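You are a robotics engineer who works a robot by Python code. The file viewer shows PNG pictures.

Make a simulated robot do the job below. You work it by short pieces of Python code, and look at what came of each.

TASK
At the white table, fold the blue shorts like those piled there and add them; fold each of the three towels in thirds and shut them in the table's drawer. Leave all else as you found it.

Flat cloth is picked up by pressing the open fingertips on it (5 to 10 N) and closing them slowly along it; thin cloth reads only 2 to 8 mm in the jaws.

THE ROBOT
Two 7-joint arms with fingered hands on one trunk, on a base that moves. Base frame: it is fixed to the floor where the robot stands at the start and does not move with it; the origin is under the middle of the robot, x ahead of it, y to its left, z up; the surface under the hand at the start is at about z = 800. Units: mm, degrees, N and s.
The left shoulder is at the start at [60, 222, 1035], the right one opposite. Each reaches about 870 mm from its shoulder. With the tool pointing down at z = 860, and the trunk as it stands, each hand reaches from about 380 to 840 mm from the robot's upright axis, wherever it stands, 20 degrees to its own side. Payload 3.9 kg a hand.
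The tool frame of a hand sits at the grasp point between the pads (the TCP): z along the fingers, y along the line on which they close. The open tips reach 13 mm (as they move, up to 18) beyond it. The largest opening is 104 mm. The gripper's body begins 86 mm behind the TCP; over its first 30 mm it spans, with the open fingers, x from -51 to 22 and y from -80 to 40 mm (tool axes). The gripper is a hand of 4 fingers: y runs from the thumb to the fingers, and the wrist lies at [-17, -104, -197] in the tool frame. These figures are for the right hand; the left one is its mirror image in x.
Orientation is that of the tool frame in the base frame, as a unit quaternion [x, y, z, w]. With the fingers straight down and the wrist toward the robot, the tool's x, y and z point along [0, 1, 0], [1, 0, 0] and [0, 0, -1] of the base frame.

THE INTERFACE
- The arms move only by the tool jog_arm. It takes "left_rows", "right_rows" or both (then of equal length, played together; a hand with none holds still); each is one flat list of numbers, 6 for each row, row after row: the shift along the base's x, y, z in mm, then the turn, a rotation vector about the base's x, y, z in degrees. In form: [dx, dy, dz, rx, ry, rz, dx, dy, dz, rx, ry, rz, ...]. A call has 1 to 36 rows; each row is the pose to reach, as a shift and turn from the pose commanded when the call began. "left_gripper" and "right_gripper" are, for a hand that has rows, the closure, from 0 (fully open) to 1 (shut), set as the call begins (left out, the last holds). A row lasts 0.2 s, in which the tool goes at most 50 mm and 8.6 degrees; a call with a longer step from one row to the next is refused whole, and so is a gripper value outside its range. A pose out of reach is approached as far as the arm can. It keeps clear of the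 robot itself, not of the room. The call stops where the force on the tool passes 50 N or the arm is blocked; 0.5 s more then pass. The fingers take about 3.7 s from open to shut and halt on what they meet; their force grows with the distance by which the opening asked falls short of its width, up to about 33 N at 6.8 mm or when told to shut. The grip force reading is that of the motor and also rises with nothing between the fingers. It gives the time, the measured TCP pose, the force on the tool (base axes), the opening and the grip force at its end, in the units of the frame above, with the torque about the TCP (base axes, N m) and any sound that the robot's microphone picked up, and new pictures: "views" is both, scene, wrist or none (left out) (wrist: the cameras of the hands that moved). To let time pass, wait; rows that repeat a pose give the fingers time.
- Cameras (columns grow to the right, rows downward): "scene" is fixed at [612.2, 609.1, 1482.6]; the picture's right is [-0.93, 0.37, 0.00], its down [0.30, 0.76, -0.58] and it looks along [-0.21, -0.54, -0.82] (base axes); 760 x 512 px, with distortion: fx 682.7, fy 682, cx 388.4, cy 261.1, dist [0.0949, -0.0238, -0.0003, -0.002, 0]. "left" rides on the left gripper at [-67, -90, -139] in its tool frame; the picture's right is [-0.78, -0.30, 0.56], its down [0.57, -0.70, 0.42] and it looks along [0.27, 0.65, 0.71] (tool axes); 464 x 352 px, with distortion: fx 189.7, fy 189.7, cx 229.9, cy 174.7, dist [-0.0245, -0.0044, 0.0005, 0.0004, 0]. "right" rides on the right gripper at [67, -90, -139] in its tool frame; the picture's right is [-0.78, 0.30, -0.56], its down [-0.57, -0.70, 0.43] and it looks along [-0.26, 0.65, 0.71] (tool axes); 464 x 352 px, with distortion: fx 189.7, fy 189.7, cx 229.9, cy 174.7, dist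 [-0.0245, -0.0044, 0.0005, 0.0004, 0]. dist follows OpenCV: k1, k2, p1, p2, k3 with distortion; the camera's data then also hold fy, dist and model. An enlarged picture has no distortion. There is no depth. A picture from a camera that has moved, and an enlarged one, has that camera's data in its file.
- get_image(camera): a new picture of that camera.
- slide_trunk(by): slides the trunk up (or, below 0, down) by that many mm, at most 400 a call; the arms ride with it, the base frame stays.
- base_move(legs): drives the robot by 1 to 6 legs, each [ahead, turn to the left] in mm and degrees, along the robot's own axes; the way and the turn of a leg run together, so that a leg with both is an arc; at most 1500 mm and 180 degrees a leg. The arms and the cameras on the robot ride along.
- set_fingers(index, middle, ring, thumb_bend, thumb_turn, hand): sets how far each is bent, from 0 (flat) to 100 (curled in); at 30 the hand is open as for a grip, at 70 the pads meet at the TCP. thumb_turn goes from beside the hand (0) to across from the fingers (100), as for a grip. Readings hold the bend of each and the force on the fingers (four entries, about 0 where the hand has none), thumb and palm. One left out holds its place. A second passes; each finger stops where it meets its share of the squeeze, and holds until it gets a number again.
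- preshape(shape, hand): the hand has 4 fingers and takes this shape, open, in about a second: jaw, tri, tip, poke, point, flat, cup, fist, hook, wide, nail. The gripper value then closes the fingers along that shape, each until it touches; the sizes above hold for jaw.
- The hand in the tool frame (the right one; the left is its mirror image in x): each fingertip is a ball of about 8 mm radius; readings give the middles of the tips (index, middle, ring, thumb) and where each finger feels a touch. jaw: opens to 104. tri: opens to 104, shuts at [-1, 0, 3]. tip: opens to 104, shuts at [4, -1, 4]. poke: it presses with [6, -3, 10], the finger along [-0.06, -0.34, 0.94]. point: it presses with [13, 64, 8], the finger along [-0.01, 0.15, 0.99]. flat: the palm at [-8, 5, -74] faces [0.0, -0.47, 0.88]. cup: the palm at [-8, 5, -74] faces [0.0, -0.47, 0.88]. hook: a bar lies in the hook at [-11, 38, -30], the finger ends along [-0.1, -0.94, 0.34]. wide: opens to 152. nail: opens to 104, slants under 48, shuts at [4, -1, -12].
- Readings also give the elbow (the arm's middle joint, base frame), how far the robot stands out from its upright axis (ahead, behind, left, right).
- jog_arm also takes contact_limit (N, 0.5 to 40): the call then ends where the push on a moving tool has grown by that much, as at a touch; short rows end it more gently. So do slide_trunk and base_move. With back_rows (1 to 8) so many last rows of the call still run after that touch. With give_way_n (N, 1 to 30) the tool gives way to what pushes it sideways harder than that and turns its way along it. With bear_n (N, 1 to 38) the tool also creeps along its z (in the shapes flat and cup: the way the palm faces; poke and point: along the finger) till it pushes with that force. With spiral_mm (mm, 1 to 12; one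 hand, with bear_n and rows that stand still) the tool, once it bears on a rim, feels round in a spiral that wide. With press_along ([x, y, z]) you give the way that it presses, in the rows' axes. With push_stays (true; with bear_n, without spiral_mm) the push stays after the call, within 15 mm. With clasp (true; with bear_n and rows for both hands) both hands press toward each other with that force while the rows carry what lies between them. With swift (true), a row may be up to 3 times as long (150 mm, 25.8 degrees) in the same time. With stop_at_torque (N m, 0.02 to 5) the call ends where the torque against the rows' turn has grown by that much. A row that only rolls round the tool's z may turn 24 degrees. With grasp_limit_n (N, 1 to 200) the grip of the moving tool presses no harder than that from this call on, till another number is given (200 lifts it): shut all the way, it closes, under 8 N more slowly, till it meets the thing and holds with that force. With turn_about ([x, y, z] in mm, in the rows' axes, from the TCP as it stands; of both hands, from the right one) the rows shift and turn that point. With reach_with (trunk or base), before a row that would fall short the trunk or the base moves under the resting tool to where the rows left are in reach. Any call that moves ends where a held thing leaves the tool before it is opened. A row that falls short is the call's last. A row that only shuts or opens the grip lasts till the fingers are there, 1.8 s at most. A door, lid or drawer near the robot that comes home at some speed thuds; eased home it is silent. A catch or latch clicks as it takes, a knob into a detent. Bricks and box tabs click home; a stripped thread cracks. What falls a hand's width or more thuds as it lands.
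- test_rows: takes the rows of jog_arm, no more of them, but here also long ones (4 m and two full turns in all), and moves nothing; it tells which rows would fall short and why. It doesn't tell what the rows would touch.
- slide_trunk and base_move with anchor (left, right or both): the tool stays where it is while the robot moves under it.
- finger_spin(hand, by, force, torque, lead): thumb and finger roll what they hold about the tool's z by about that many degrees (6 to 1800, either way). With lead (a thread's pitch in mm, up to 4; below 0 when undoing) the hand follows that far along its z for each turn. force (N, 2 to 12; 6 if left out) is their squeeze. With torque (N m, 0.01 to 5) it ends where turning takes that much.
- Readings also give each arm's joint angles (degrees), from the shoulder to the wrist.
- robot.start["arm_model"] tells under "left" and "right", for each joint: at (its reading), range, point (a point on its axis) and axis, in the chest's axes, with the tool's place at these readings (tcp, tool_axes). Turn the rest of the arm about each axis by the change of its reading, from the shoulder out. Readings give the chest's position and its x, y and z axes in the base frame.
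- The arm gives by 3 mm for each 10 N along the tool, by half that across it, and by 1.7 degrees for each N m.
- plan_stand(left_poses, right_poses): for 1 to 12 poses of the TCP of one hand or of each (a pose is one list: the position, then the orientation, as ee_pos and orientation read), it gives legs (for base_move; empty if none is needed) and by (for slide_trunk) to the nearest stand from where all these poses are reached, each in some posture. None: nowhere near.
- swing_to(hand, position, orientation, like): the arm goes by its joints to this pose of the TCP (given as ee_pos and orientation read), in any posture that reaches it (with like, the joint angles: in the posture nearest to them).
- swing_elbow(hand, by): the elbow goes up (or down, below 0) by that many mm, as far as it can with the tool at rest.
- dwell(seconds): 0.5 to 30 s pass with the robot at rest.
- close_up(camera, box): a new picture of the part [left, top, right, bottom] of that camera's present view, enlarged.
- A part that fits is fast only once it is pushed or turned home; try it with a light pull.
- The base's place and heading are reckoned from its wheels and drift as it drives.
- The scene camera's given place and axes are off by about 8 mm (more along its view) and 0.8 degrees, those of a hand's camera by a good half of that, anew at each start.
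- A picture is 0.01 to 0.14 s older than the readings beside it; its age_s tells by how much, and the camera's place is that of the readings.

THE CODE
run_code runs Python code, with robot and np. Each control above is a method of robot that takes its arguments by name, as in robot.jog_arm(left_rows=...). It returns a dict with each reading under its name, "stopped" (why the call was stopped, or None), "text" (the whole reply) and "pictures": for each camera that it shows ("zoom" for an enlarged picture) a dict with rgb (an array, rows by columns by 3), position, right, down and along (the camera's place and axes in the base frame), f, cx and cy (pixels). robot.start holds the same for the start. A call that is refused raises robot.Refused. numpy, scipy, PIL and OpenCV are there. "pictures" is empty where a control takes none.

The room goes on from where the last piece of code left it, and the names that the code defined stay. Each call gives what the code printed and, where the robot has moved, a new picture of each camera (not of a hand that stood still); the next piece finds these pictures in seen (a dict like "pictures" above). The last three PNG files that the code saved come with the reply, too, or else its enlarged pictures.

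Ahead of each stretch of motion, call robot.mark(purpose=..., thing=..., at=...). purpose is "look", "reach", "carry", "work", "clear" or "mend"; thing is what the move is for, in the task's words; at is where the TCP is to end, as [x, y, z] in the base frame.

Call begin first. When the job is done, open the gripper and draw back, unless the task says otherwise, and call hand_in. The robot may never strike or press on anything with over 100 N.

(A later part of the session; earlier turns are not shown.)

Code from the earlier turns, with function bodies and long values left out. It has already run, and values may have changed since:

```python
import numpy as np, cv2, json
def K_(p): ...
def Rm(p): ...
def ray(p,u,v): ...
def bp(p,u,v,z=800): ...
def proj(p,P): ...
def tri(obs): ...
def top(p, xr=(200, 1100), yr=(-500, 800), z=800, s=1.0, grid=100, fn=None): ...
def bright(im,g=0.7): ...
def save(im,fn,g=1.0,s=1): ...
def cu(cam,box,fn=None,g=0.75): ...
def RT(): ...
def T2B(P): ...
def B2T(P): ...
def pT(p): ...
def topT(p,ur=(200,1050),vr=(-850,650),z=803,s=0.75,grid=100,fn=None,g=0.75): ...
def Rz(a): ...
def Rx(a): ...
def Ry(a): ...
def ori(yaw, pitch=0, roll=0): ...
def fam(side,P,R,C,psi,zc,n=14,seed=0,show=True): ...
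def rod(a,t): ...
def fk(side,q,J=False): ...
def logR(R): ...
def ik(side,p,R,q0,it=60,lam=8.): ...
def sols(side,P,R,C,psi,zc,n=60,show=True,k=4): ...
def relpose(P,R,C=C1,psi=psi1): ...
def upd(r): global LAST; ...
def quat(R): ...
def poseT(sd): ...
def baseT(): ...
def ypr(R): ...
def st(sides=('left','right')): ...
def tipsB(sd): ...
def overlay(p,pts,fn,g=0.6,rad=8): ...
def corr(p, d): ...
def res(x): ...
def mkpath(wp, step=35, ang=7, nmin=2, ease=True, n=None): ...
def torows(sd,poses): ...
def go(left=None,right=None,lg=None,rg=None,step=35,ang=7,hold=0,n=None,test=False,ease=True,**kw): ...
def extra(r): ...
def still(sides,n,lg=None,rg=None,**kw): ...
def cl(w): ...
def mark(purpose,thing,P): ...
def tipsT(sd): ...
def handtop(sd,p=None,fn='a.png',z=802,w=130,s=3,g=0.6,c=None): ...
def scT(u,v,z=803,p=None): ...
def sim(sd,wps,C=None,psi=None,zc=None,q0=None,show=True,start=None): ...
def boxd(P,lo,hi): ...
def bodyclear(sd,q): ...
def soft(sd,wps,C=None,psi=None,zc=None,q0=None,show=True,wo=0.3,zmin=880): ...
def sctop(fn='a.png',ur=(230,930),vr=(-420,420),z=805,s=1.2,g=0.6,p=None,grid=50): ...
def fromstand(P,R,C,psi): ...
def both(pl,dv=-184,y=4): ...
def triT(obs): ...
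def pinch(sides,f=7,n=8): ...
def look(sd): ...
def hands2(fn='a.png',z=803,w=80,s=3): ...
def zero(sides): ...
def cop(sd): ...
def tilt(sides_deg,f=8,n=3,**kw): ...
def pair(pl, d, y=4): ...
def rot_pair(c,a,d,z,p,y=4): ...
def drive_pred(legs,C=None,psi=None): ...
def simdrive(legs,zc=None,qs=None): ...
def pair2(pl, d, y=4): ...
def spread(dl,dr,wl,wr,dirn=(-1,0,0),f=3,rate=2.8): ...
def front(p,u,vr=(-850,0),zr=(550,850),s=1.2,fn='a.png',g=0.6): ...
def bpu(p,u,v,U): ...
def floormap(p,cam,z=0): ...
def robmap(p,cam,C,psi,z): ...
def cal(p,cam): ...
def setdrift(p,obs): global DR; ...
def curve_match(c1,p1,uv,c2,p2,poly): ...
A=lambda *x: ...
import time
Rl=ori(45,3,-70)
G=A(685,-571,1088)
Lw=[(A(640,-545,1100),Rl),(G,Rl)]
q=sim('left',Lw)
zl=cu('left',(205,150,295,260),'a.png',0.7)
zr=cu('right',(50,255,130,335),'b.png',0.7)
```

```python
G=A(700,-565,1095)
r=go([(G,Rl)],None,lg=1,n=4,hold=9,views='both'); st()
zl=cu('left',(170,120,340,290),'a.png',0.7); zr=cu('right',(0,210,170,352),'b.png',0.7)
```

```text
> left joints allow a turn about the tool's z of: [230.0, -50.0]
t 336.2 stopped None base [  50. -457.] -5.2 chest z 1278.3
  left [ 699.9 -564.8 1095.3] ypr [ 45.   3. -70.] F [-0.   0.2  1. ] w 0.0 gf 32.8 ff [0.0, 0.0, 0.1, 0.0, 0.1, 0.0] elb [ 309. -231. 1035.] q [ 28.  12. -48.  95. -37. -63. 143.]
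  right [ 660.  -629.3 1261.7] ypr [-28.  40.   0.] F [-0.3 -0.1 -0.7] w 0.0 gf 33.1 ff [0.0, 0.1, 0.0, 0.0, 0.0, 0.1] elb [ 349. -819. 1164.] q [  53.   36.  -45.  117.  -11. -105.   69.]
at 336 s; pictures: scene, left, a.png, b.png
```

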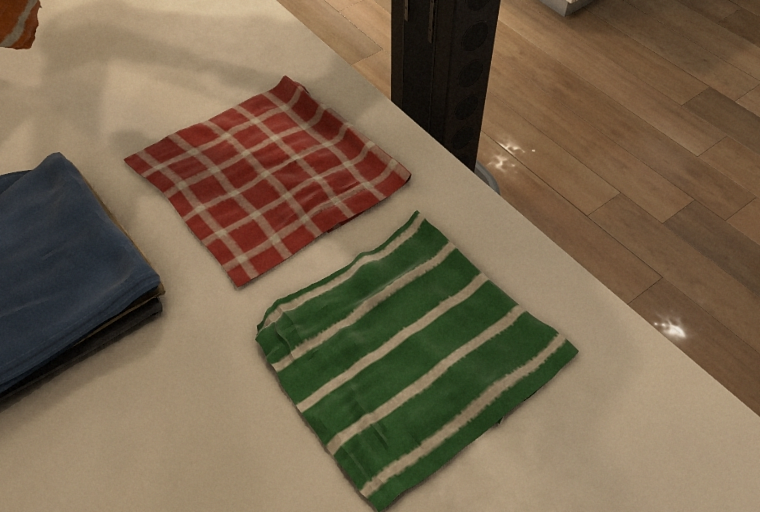

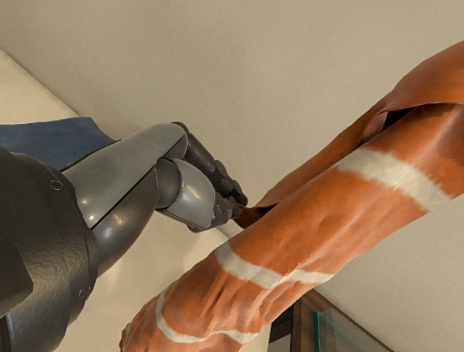

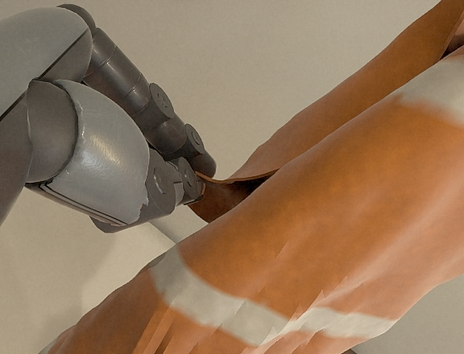

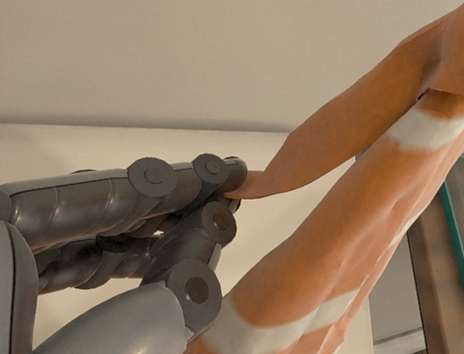

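```python
PL,_=poseT('left'); PR,_=poseT('right'); d0=(PL-PR)/np.linalg.norm(PL-PR); d1=A(0,192,35); D1=np.linalg.norm(d1); d1/=D1
Lw=[];Rw=[]
for s in (0.2,0.4,0.6,0.8,1.0):
    om=np.arccos(d0@d1); d=(np.sin((1-s)*om)*d0+np.sin(s*om)*d1)/np.sin(om)
    pr=PR+(A(640,-640,1232)-PR)*s
    Rw.append((pr,ori(-28+38*s,40-6*s))); Lw.append((pr+d*(183+(D1-183)*s),ori(45-53*s,3+32*s,-70*(1-s))))
q=sim('left',Lw); q=sim('right',Rw)
for (pl,rl),(pr,rr) in zip(Lw,Rw): print(np.linalg.norm(pl+rl@A(-67,-90,-139)-pr-rr@A(67,-90,-139)).round())
r=go(Lw,Rw,step=25,test=True)
```

```text
left [ 692.9 -521.1 1111.4] [ 34.   9. -56.] [ 30.  23. -45. 108. -18. -67. 119.] err 0 0 elb [ 321. -180. 1054.] wr(rob) [445.  51. -89.]
left [ 682.8 -484.8 1139.4] [ 24.  16. -42.] [ 35.  32. -42. 116.  -3. -73. 101.] err 0 0 elb [ 341. -140. 1087.] wr(rob) [443.  89. -38.]
left [ 670.2 -459.  1176.8] [ 13.  22. -28.] [ 40.  40. -41. 123.   7. -79.  87.] err 0 0 elb [ 360. -115. 1124.] wr(rob) [433. 105.  12.]
left [ 655.7 -446.3 1220.6] [  3.  29. -14.] [ 47.  45. -41. 127.  11. -85.  76.] err 0 0 elb [ 377. -103. 1161.] wr(rob) [414. 104.  56.]
left [ 640. -448. 1267.] [-8. 35.  0.] [ 54.  47. -44. 130.  11. -89.  68.] err 0 0 elb [ 395. -105. 1196.] wr(rob) [389.  88.  90.]
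right [ 656.  -631.5 1255.8] [-20.  39.  -0.] [ 50.  39. -42. 121.  -7. -97.  67.] err 0 0 elb [ 327. -837. 1157.] wr(rob) [417. -82.  65.]
right [ 652.  -633.6 1249.8] [-13.  38.  -0.] [ 45.  43. -38. 125.  -1. -90.  63.] err 0 0 elb [ 307. -857. 1151.] wr(rob) [ 412. -112.   64.]
right [ 648.  -635.7 1243.9] [-5. 36. -0.] [ 41.  46. -34. 128.   5. -82.  59.] err 0 0 elb [ 286. -875. 1147.] wr(rob) [ 411. -141.   62.]
right [ 644.  -637.9 1237.9] [ 2. 35.  0.] [ 37.  50. -29. 130.  13. -74.  54.] err 0 0 elb [ 266. -891. 1146.] wr(rob) [ 413. -170.   60.]
right [ 640. -640. 1232.] [10. 34. -0.] [ 33.  53. -25. 131.  22. -66.  48.] err 0 0 elb [ 247. -905. 1149.] wr(rob) [ 419. -197.   58.]
84.0
70.0
78.0
95.0
112.0
13 rows: every row is in reach
left fingertips at the last pose, as now bent (base frame): [[744.0, -258.0, 1264.0], [740.0, -241.0, 1263.0], [736.0, -223.0, 1266.0], [737.0, -250.0, 1263.0]]
right fingertips at the last pose, as now bent (base frame): [[793.0, -428.0, 1230.0], [804.0, -443.0, 1230.0], [806.0, -462.0, 1232.0], [789.0, -443.0, 1225.0]]
at 338 s; pictures: scene
```

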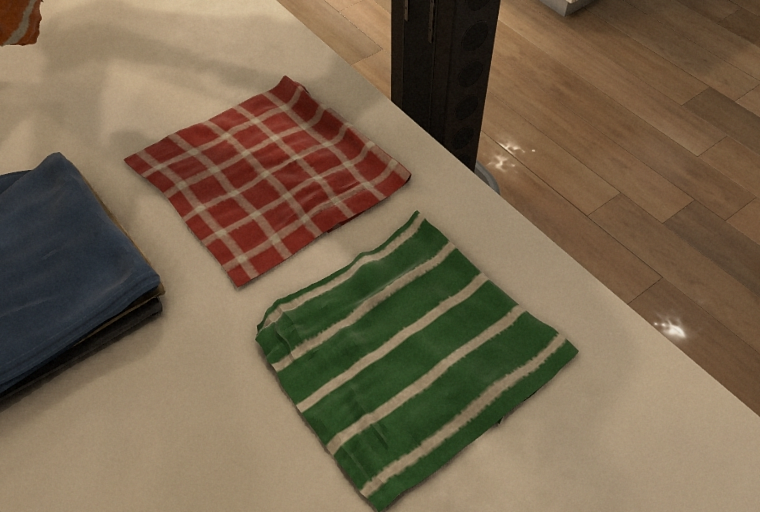

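```python
Lw=[];Rw=[]
for s in (0.2,0.4,0.6,0.8,1.0):
    om=np.arccos(d0@d1); d=(np.sin((1-s)*om)*d0+np.sin(s*om)*d1)/np.sin(om); y=min(1,s*1.6)
    pr=PR+(A(640,-640,1232)-PR)*s
    Rw.append((pr,ori(-28+38*y,40-6*s))); Lw.append((pr+d*(183+(D1-183)*s),ori(45-53*y,3+32*s,-70*(1-s))))
for (pl,rl),(pr,rr) in zip(Lw,Rw): print(np.linalg.norm(pl+rl@A(-67,-90,-139)-pr-rr@A(67,-90,-139)).round())
q=sim('left',Lw); q=sim('right',Rw,show=False)
mark('work','orange towel',Lw[-1][0])
r=go(Lw,Rw,step=20,ang=6,hold=2,views='both'); st()
time.sleep(1)
pl_=look('left'); pr_=look('right')
save(pl_['rgb'],'a.png',0.7,2); save(pr_['rgb'],'b.png',0.7,2); zs=cu('scene',(0,0,230,155),'c.png',0.6)
```

```text
89.0
113.0
161.0
144.0
112.0
left [ 692.9 -521.1 1111.4] [ 28.   9. -56.] [ 31.  28. -45. 109. -11. -60. 117.] err 0 0 elb [ 324. -158. 1064.] wr(rob) [452.  73. -89.]
left [ 682.8 -484.8 1139.4] [ 11.  16. -42.] [ 36.  43. -43. 118.  11. -59.  96.] err 0 0 elb [ 342.  -96. 1119.] wr(rob) [461. 129. -38.]
left [ 670.2 -459.  1176.8] [ -6.  22. -28.] [ 42.  56. -42. 124.  27. -55.  79.] err 0 0 elb [ 348.  -55. 1178.] wr(rob) [460. 163.  12.]
left [ 655.7 -446.3 1220.6] [ -8.  29. -14.] [ 49.  58. -44. 129.  23. -68.  77.] err 0 0 elb [ 363.  -56. 1208.] wr(rob) [424. 138.  56.]
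left [ 640. -448. 1267.] [-8. 35.  0.] [ 61.  55. -50. 131.  16. -86.  75.] err 0 0 elb [ 394.  -84. 1238.] wr(rob) [389.  88.  90.]
  > left joints allow a turn about the tool's z of: [250.0, -80.0]
  > right joints allow a turn about the tool's z of: [60.0, -230.0]
t 342.9 stopped None base [  50. -457.] -5.2 chest z 1279.1
  left [ 638.8 -447.8 1267.3] ypr [-8. 35.  0.] F [ 0.2 -0.2 -0.3] w 0.0 gf 32.7 ff [0.0, 0.0, 0.0, 0.0, 0.1, 0.0] elb [ 396.  -81. 1241.] q [ 61.  56. -51. 132.  16. -86.  76.]
  right [ 640.  -640.4 1232.3] ypr [10. 34. -0.] F [-0.   0.2 -0.2] w 0.0 gf 33.7 ff [0.0, 0.1, 0.0, 0.0, 0.1, 0.0] elb [ 247. -909. 1152.] q [ 32.  54. -25. 132.  21. -66.  50.]
at 345 s; pictures: scene, right, left, a.png, b.png, c.png
```

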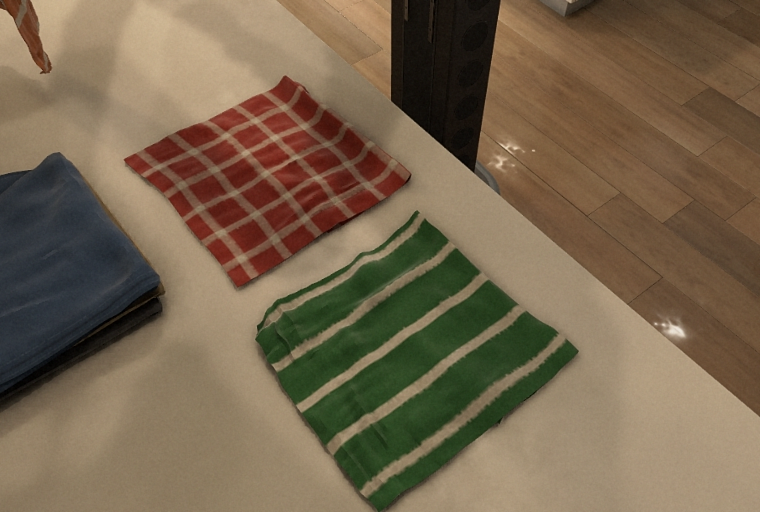

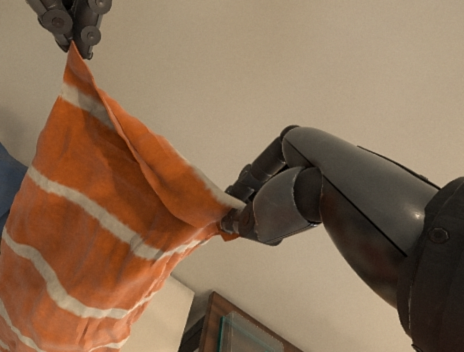

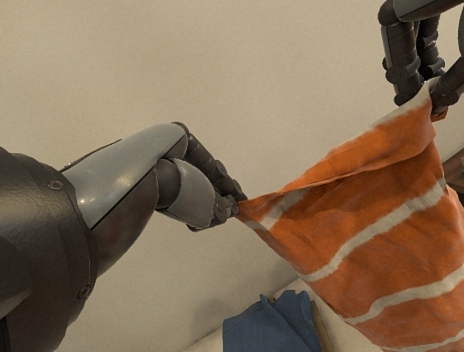

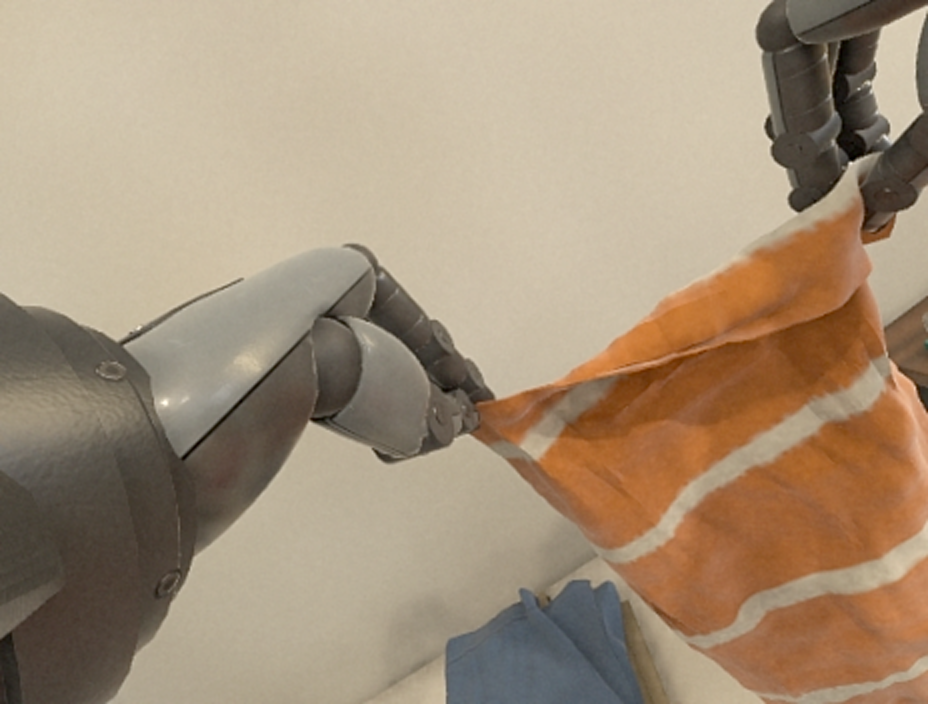

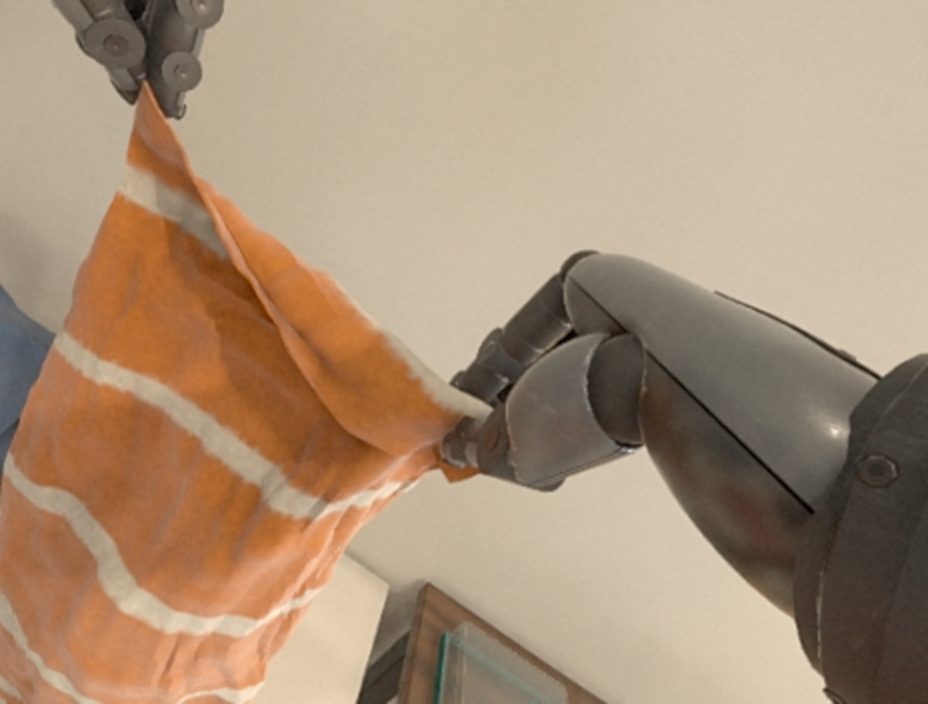

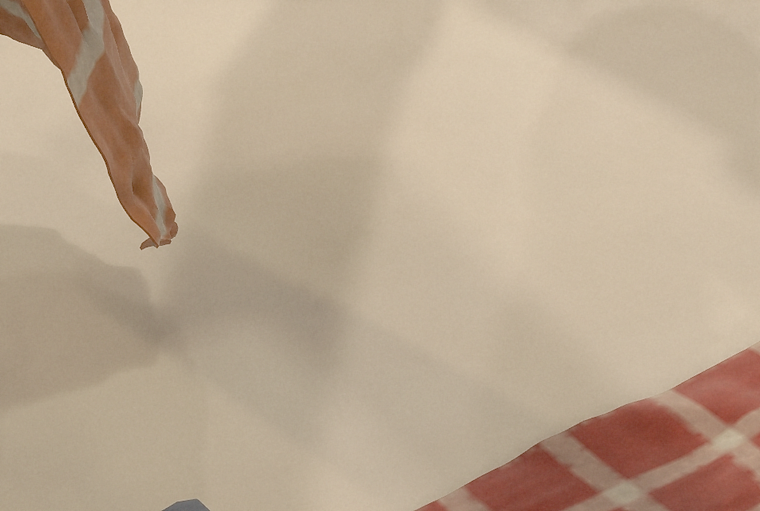

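```python
for nm,l,r_ in [('s1 left',(492,447),(122,178)),('s2 left',(603,555),(60,343)),('s3 left',(690,642),(8,468)),('s2 bend',(845,400),(318,512)),('s2 bend L',(690,492),(190,415)),('s3 bend',(755,603),(118,580))]:
    print(nm,triT([('left',pl_,l[0]/2,l[1]/2),('right',pr_,r_[0]/2,r_[1]/2)]))
for z in (830,840,850,860): print(z,scT(160,246,z,zs).round(),scT(143,246,z,zs).round(),scT(178,226,z,zs).round())
zl=cu('left',(300,150,464,352),'a.png',0.7); zr=cu('right',(0,190,230,352),'b.png',0.7)
```

```text
s1 left (array([ 667., -437., 1222.]), array([8.5, 8.5]))
s2 left (array([ 668., -444., 1117.]), array([6.1, 6.1]))
s3 left (array([ 661., -452., 1023.]), array([4.8, 4.8]))
s2 bend (array([ 671., -617., 1118.]), array([0.5, 0.5]))
s2 bend L (array([ 692., -515., 1103.]), array([1., 1.]))
s3 bend (array([ 761., -514.,  845.]), array([12.3, 12.3]))
830 [ 645. -525.  830.] [ 651. -530.  830.] [ 633. -533.  830.]
840 [ 646. -511.  840.] [ 652. -515.  840.] [ 635. -519.  840.]
850 [ 648. -496.  850.] [ 654. -501.  850.] [ 636. -505.  850.]
860 [ 650. -482.  860.] [ 655. -487.  860.] [ 638. -490.  860.]
at 345 s; pictures: a.png, b.png
```

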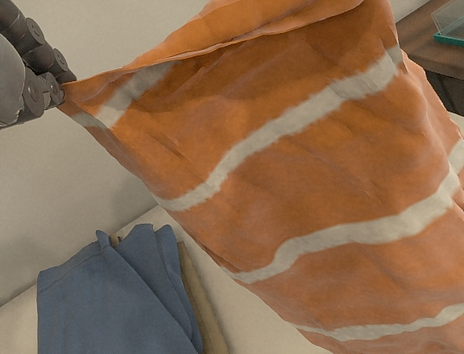

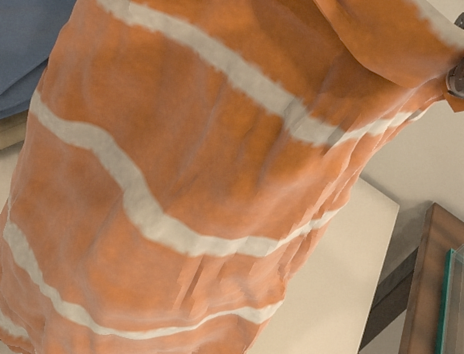

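```python
def pairO(u,zL,p,d=207,vc=-548,dz=-35,du=0,y=8):
    dd=np.sqrt(d*d-dz*dz-du*du); return (A(u,vc+dd/2,zL),ori(-y,p)),(A(u+du,vc-dd/2,zL+dz),ori(y,p))
W=[pairO(600,1250,28,203),pairO(640,1212,26),pairO(830,1080,24)]
Lw=[w[0] for w in W]; Rw=[w[1] for w in W]
q=sim('left',Lw); q=sim('right',Rw)
mark('work','orange towel',Lw[-1][0])
r=go(Lw,Rw,step=20,ang=6,views='both'); st()
pl_=r['pictures']['left']; pr_=r['pictures']['right']
save(pl_['rgb'],'a.png',0.7,2); save(pr_['rgb'],'b.png',0.7,2); zs=cu('scene',(0,0,230,155),'c.png',0.6)
```

```text
left [ 600. -448. 1250.] [-8. 28.  0.] [ 61.  55. -49. 137.  24. -94.  76.] err 0 0 elb [ 394.  -84. 1239.] wr(rob) [363.  84.  95.]
left [ 640. -446. 1212.] [-8. 26. -0.] [ 58.  54. -52. 129.  21. -86.  75.] err 0 0 elb [ 390.  -83. 1227.] wr(rob) [407.  90.  64.]
left [ 830. -446. 1080.] [-8. 24.  0.] [ 61.  39. -62.  82.  16. -53.  70.] err 0 0 elb [ 417. -154. 1194.] wr(rob) [601. 107. -62.]
right [ 600. -648. 1215.] [ 8. 28.  0.] [ 30.  57. -23. 138.  27. -73.  51.] err 0 0 elb [ 228. -920. 1158.] wr(rob) [ 389. -199.   60.]
right [ 640. -650. 1177.] [ 8. 26.  0.] [ 32.  54. -29. 129.  24. -68.  49.] err 0 0 elb [ 240. -909. 1149.] wr(rob) [ 433. -197.   29.]
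right [ 830. -650. 1045.] [ 8. 24.  0.] [ 49.  33. -43.  75.  22. -41.  40.] err 0 0 elb [ 333. -811. 1141.] wr(rob) [ 627. -178.  -97.]
  > left joints allow a turn about the tool's z of: [50.0, -90.0]
  > right joints allow a turn about the tool's z of: [60.0, -70.0]
t 349.5 stopped None base [  50. -457.] -5.2 chest z 1278.4
  left [ 830.5 -445.4 1079.7] ypr [-8. 24.  0.] F [ 0.1 -0.1 -0.2] w 0.0 gf 33.1 ff [0.0, 0.0, 0.1, 0.0, 0.1, 0.1] elb [ 419. -153. 1190.] q [ 60.  38. -61.  82.  15. -54.  70.]
  right [ 829.7 -650.1 1045. ] ypr [ 8. 24. -0.] F [-0.4  0.5 -0.3] w 0.0 gf 33.4 ff [0.1, 0.1, 0.1, 0.0, 0.0, 0.1] elb [ 335. -815. 1138.] q [ 48.  34. -43.  77.  22. -42.  39.]
at 350 s; pictures: scene, right, left, a.png, b.png, c.png
```

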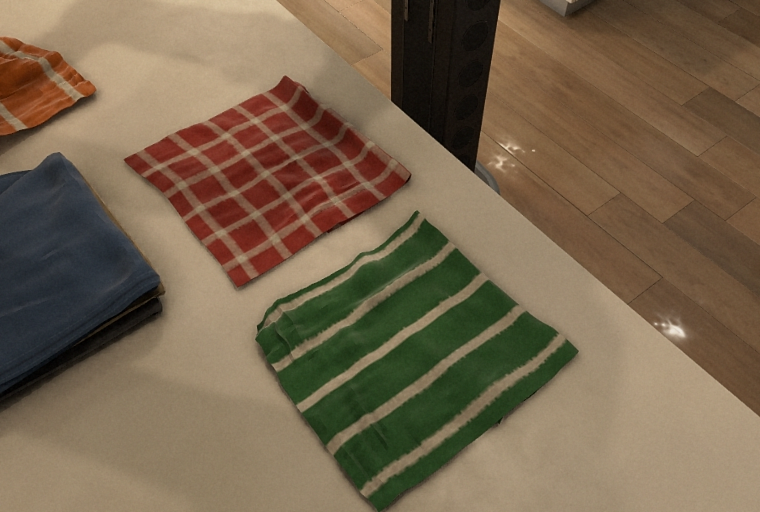

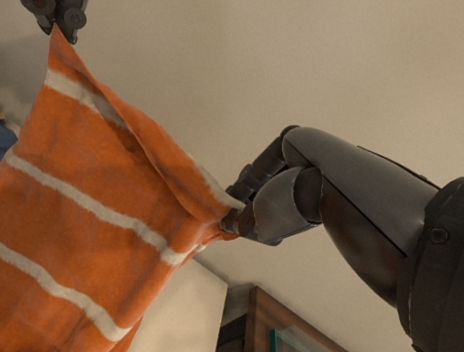

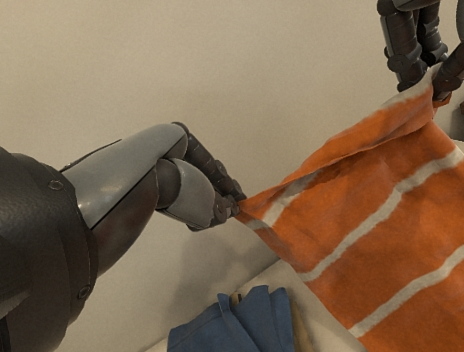

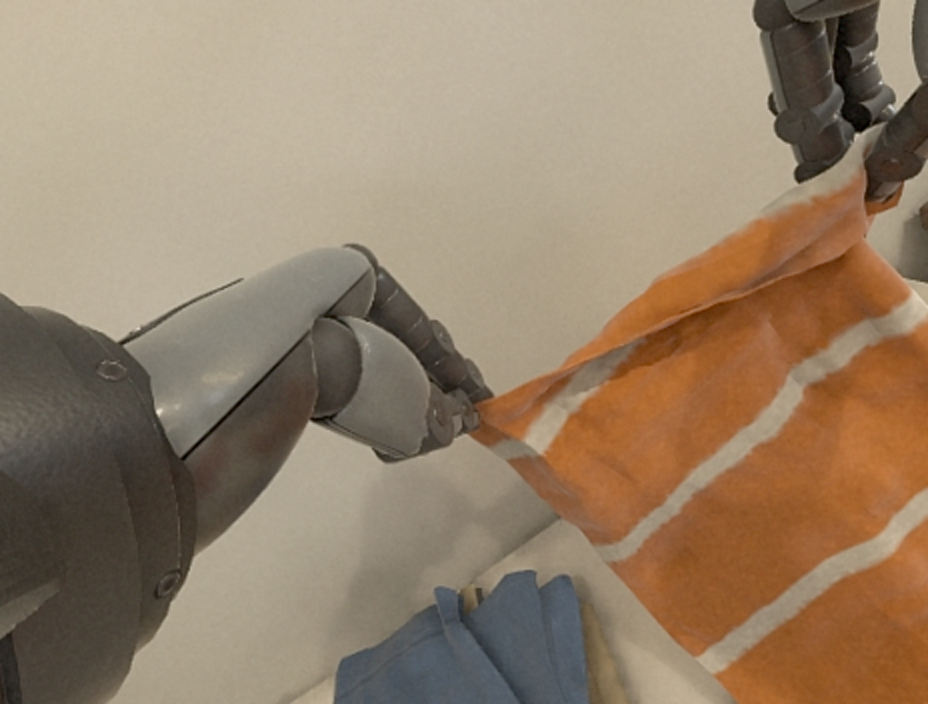

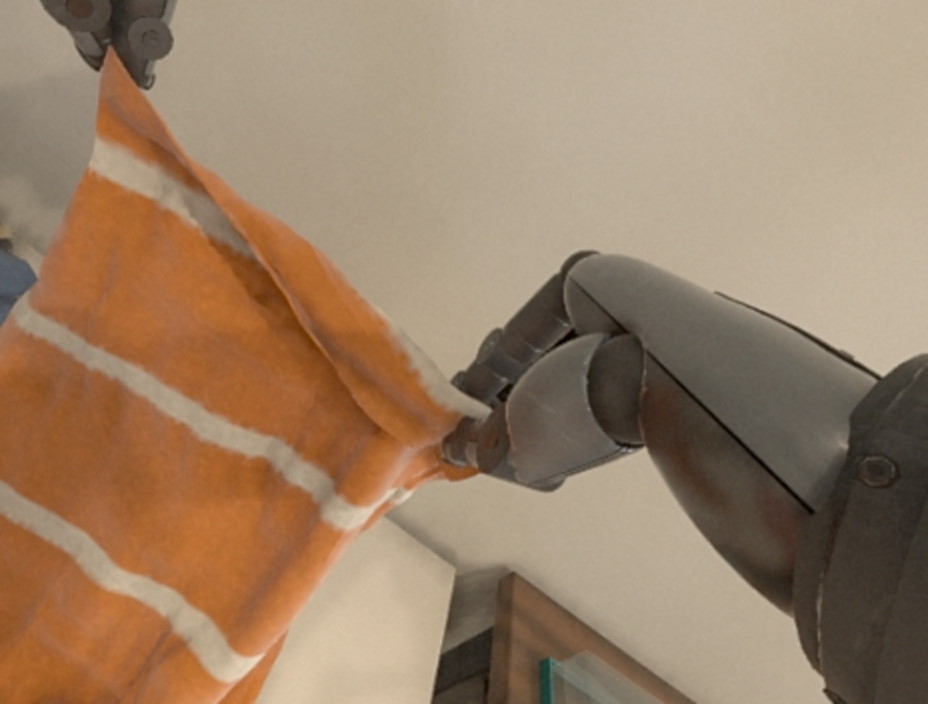

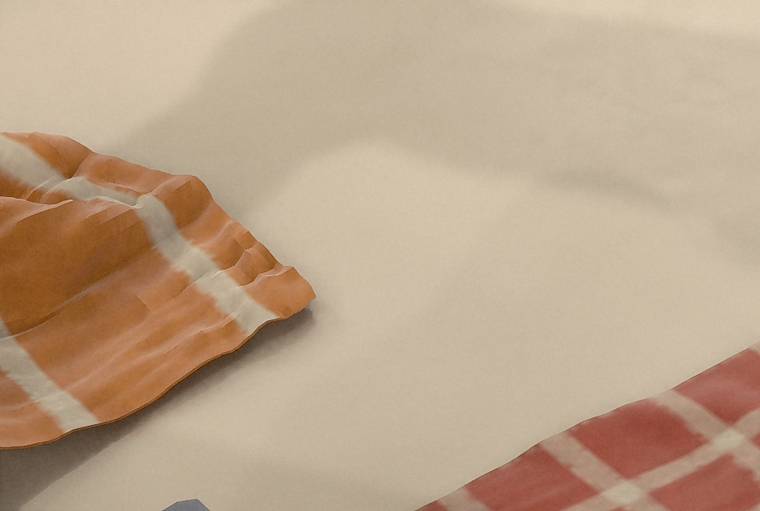

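```python
zs=cu('scene',(0,0,200,150),None)
im=topT(cal(zs,'scene'),(560,800),(-800,-380),806,2.2,50,'a.png',0.6)
for px in [(315,297),(262,325),(80,428),(195,178),(35,133)]:
    pass
zs2=cu('scene',(0,0,230,155),None)
for nm,px in [('corner',(315,297)),('s5 left',(262,325)),('s4 left',(80,428)),('edge mid',(195,178)),('edge r',(35,133))]:
    print(nm,[scT(*px,z,zs2).round().tolist() for z in (806,815,830)])
for nm,l,r_ in [('s1 left',(497,449),(95,155)),('s2 left',(603,553),(18,308)),('s2 bend',(915,305),(345,520))]:
    print(nm,triT([('left',pl_,l[0]/2,l[1]/2),('right',pr_,r_[0]/2,r_[1]/2)]))
```

```text
corner [[599.0, -481.0, 806.0], [601.0, -469.0, 815.0], [604.0, -450.0, 830.0]]
s5 left [[625.0, -478.0, 806.0], [627.0, -466.0, 815.0], [630.0, -447.0, 830.0]]
s4 left [[715.0, -464.0, 806.0], [716.0, -452.0, 815.0], [717.0, -433.0, 830.0]]
edge mid [[608.0, -597.0, 806.0], [610.0, -584.0, 815.0], [613.0, -561.0, 830.0]]
edge r [[656.0, -678.0, 806.0], [657.0, -664.0, 815.0], [659.0, -640.0, 830.0]]
s1 left (array([ 855., -433., 1025.]), array([7.3, 7.3]))
s2 left (array([ 829., -440.,  935.]), array([4.7, 4.7]))
s2 bend (array([ 808., -637.,  983.]), array([4.5, 4.5]))
at 350 s; pictures: a.png
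```

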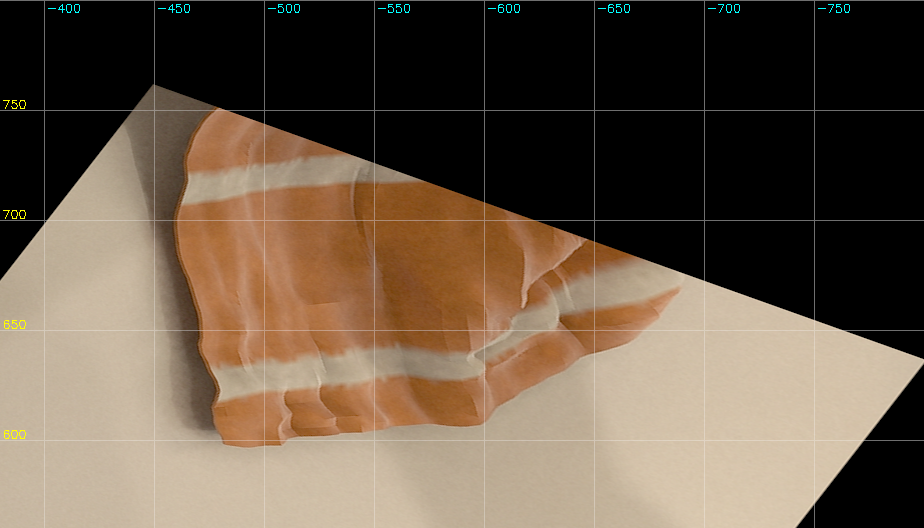

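```python
l,r_=pairO(880,1112,26,209,-550,-73,-4)
mark('work','orange towel',l[0])
r=go([l],[r_],step=12,views='both'); st()
pl_=r['pictures']['left']; pr_=r['pictures']['right']
save(pl_['rgb'],'b.png',0.7,1.5); save(pr_['rgb'],'c.png',0.7,1.5)
zs=cu('scene',(0,0,200,150),None)
im=topT(cal(zs,'scene'),(560,800),(-800,-380),806,2.2,50,'a.png',0.6)
```

```text
> left joints allow a turn about the tool's z of: [40.0, -70.0]
  > right joints allow a turn about the tool's z of: [70.0, -20.0]
t 351.8 stopped None base [  50. -457.] -5.2 chest z 1278.1
  left [ 880.3 -452.8 1111.7] ypr [-8. 26.  0.] F [ 0.1 -0.4 -0.4] w 0.0 gf 33.3 ff [0.1, 0.1, 0.0, 0.1, 0.1, 0.0] elb [ 437. -188. 1213.] q [ 67.  33. -62.  69.  20. -48.  66.]
  right [ 876.2 -647.8 1038.8] ypr [ 8. 26.  0.] F [0.  0.7 0. ] w 0.0 gf 32.6 ff [0.1, 0.1, 0.0, 0.1, 0.0, 0.0] elb [ 363. -777. 1152.] q [ 55.  27. -44.  60.  23. -33.  37.]
at 352 s; pictures: scene, right, left, b.png, c.png, a.png
```

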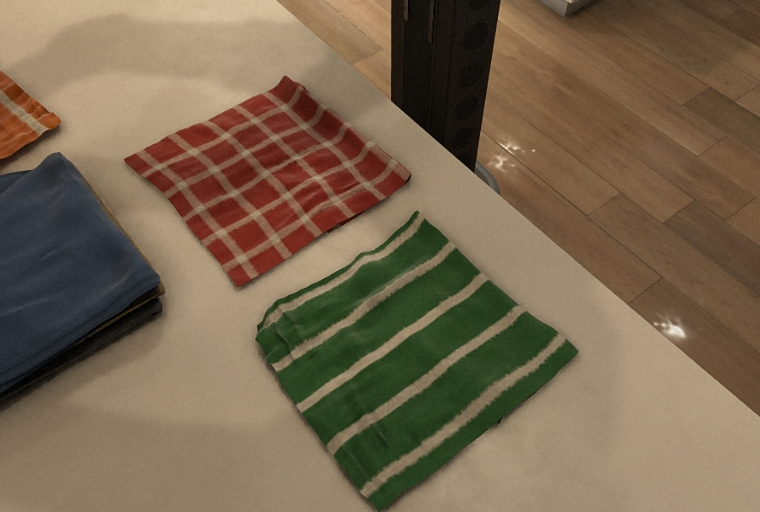

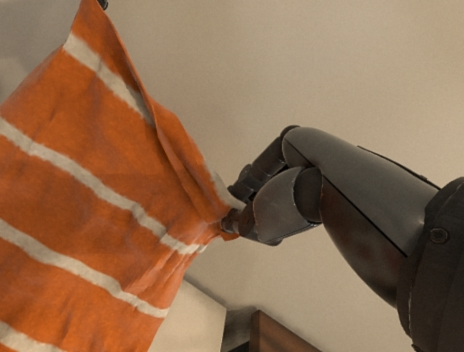

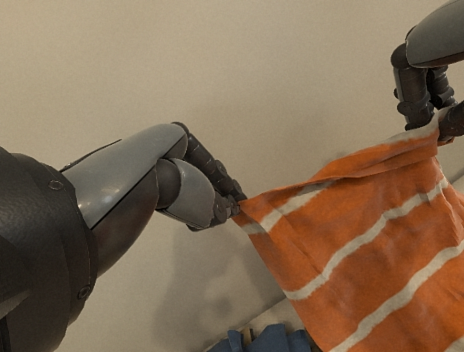

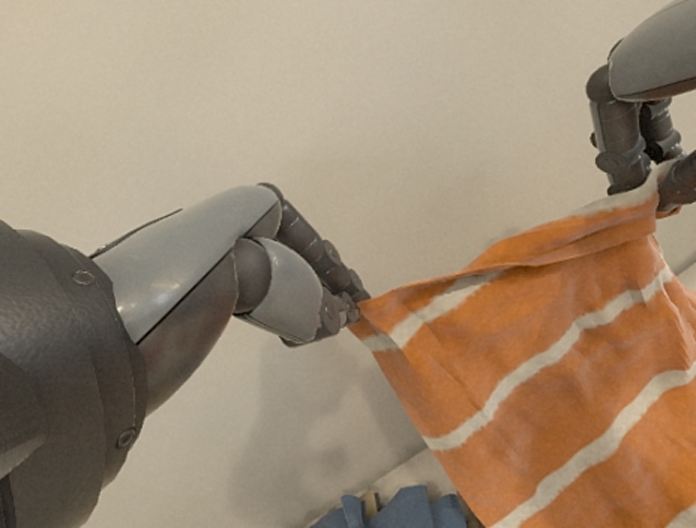

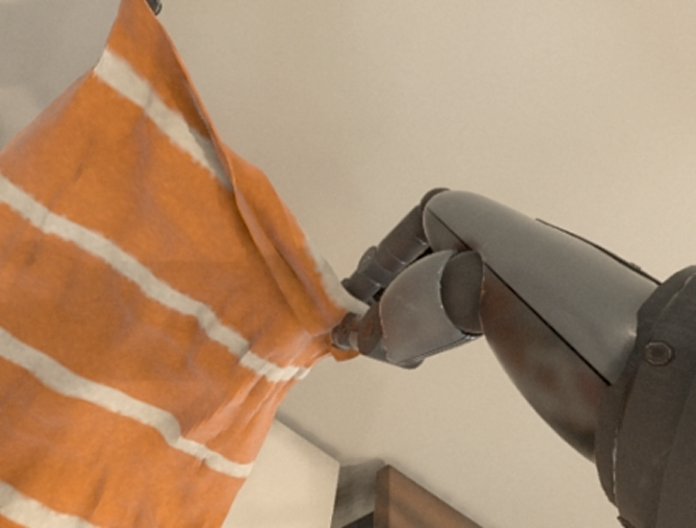

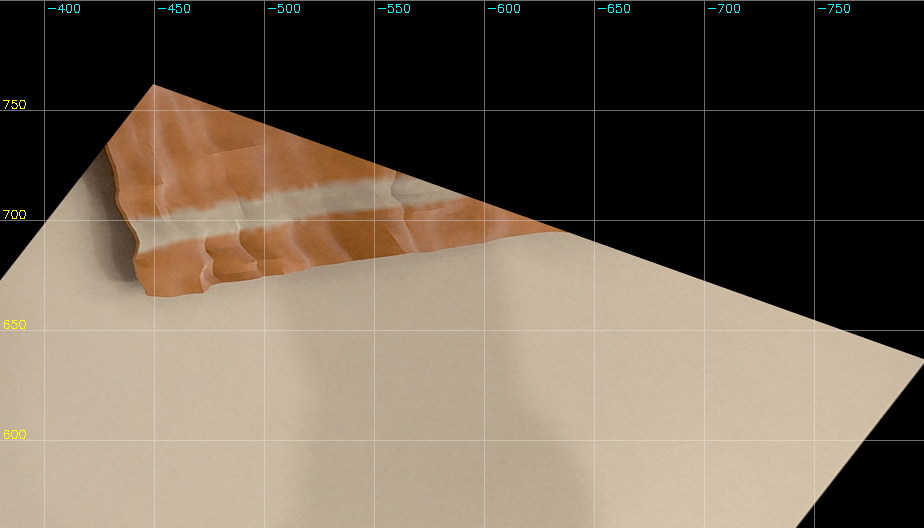

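```python
e=A(0.988,0.156,0); fl=A(813,-451,801); fr=A(843,-645,801)
prof=[((20,281),(15,210)),((-60,228),(-45,172)),((-150,150),(-113,114)),((-230,72),(-172,58)),((-280,29),(-210,29))]
Lw=[];Rw=[]
for i,((a,h),(b,k)) in enumerate(prof):
    Lw.append((fl+e*a+A(0,0,h),ori(-8+[5,9,9,9,9][i],26+i))); Rw.append((fr+e*b+A(0,0,k),ori(8+[5,9,9,9,9][i],26+i)))
    print(np.linalg.norm(Lw[-1][0]-Rw[-1][0]).round(), np.linalg.norm(Lw[-1][0]+Lw[-1][1]@A(-67,-90,-139)-Rw[-1][0]-Rw[-1][1]@A(67,-90,-139)).round())
q=sim('left',Lw); q=sim('right',Rw)
r=go(Lw,Rw,step=20,test=True)
```

```text
209.0 125.0
205.0 119.0
203.0 116.0
205.0 120.0
208.0 126.0
left [ 832.8 -447.9 1082. ] [-3. 26.  0.] [ 61.  36. -62.  80.  10. -57.  75.] err 0 0 elb [ 419. -166. 1188.] wr(rob) [598.  89. -65.]
left [ 753.7 -460.4 1029. ] [ 1. 27.  0.] [ 51.  37. -65.  93.  -2. -69.  85.] err 0 0 elb [ 393. -149. 1147.] wr(rob) [ 518.   57. -121.]
left [ 664.8 -474.4  951. ] [ 1. 28.  0.] [ 41.  36. -73. 100. -17. -74.  95.] err 0 0 elb [ 356. -139. 1103.] wr(rob) [ 428.   35. -203.]
left [ 585.8 -486.9  873. ] [ 1. 29. -0.] [ 33.  32. -81.  98. -30. -78. 104.] err 0 0 elb [ 321. -145. 1066.] wr(rob) [ 349.   15. -284.]
left [ 536.4 -494.7  830. ] [ 1. 30. -0.] [ 29.  28. -87.  94. -37. -81. 110.] err 0 0 elb [ 299. -155. 1047.] wr(rob) [ 298.    2. -330.]
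right [ 857.8 -642.7 1011. ] [13. 26.  0.] [ 52.  29. -46.  62.  27. -28.  32.] err 0 0 elb [ 347. -787. 1143.] wr(rob) [ 655. -184. -136.]
right [ 798.5 -652.   973. ] [17. 27. -0.] [ 40.  35. -45.  77.  23. -26.  33.] err 0 0 elb [ 297. -829. 1110.] wr(rob) [ 600. -211. -177.]
right [ 731.4 -662.6  915. ] [17. 28.  0.] [ 24.  36. -40.  86.  11. -23.  36.] err 0 0 elb [ 229. -840. 1066.] wr(rob) [ 532. -229. -239.]
right [ 673.1 -671.8  859. ] [17. 29.  0.] [ 11.  33. -35.  88.   1. -16.  35.] err 0 0 elb [ 168. -831. 1035.] wr(rob) [ 473. -244. -298.]
right [ 635.5 -677.8  830. ] [17. 30. -0.] [  3.  30. -32.  89.  -4. -11.  34.] err 0 0 elb [ 128. -820. 1022.] wr(rob) [ 434. -254. -330.]
25 rows: every row is in reach
left fingertips at the last pose, as now bent (base frame): [[659.0, -331.0, 828.0], [654.0, -314.0, 827.0], [646.0, -297.0, 829.0], [652.0, -323.0, 829.0]]
right fingertips at the last pose, as now bent (base frame): [[797.0, -466.0, 828.0], [811.0, -479.0, 827.0], [815.0, -498.0, 830.0], [796.0, -480.0, 823.0]]
at 352 s; pictures: scene
```

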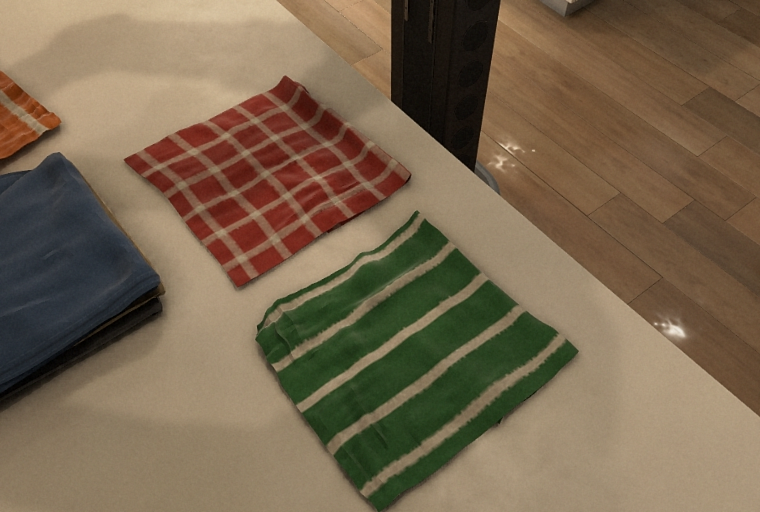

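```python
Rw=[(p,ori(8+[5,9,9,9,9][i],24-i)) for i,(p,_) in enumerate(Rw)]
mark('work','orange towel',Lw[-1][0])
r=go(Lw[:4],Rw[:4],step=18,views='both'); st()
pl_=r['pictures']['left']; pr_=r['pictures']['right']
save(pl_['rgb'],'b.png',0.7,2); save(pr_['rgb'],'c.png',0.7,2)
zs=cu('scene',(0,0,260,175),'a.png',0.6)
```

```text
> left joints allow a turn about the tool's z of: [230.0, -90.0]
  > right joints allow a turn about the tool's z of: [60.0, -320.0]
t 357.4 stopped None base [  50. -457.] -5.2 chest z 1278.8
  left [ 585.9 -486.6  872.7] ypr [ 1. 29. -0.] F [ 0.1 -0.2 -0.1] w 0.0 gf 32.4 ff [0.0, 0.1, 0.1, 0.0, 0.1, 0.0] elb [ 321. -143. 1065.] q [ 32.  32. -81.  98. -31. -78. 104.]
  right [ 673.2 -672.   859.3] ypr [17. 21. -0.] F [-0.3  0.2 -0.2] w 0.0 gf 33.0 ff [0.0, 0.0, 0.0, 0.0, 0.0, 0.0] elb [ 193. -855. 1058.] q [ 16.  39. -41.  92.   9. -25.  37.]
at 357 s; pictures: scene, right, left, b.png, c.png, a.png
```

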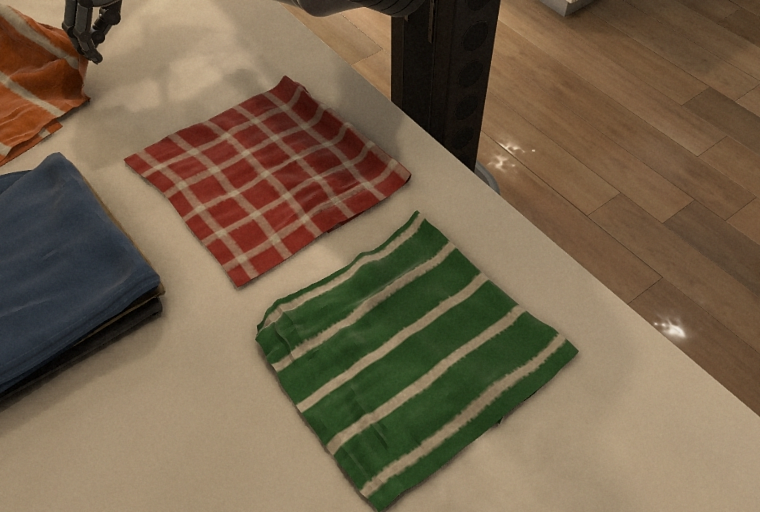

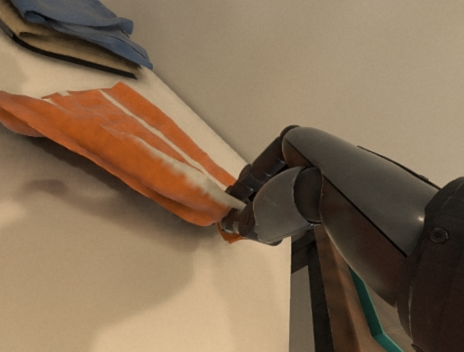

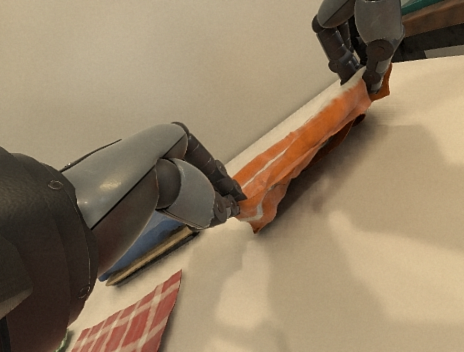

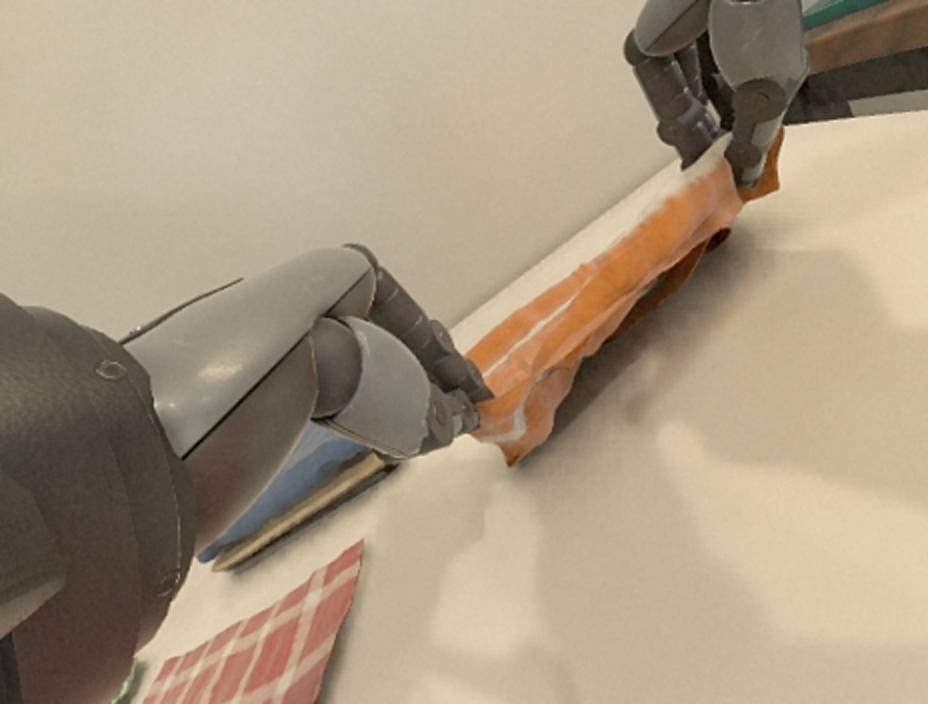

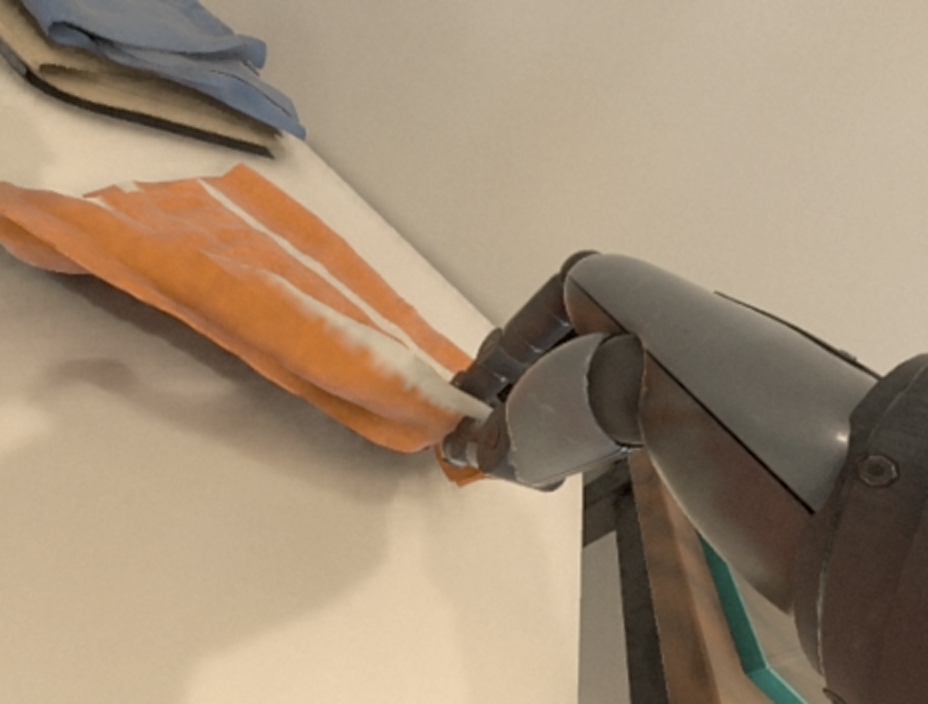

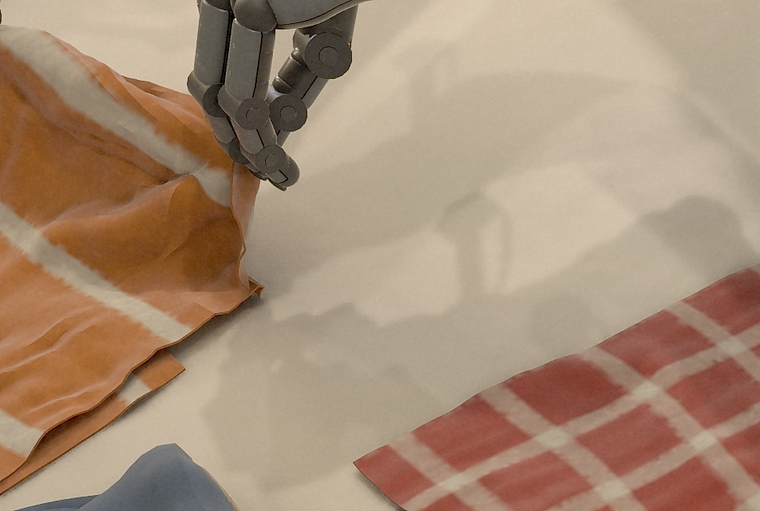

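```python
for nm,px,z in [('flap corner',(185,370),804),('s5',(135,392),804),('s2 left',(178,335),810),('s3 left',(25,440),812),('touch',(258,292),806)]:
    print(nm,scT(*px,z,zs).round())
im=topT(cal(pr_,'right'),(560,920),(-780,-380),808,2,50,'a.png',0.7)
```

```text
flap corner [ 668. -439.  804.]
s5 [ 694. -439.  804.]
s2 left [ 662. -458.  810.]
s3 left [ 748. -430.  812.]
touch [ 616. -468.  806.]
at 357 s; pictures: a.png
```

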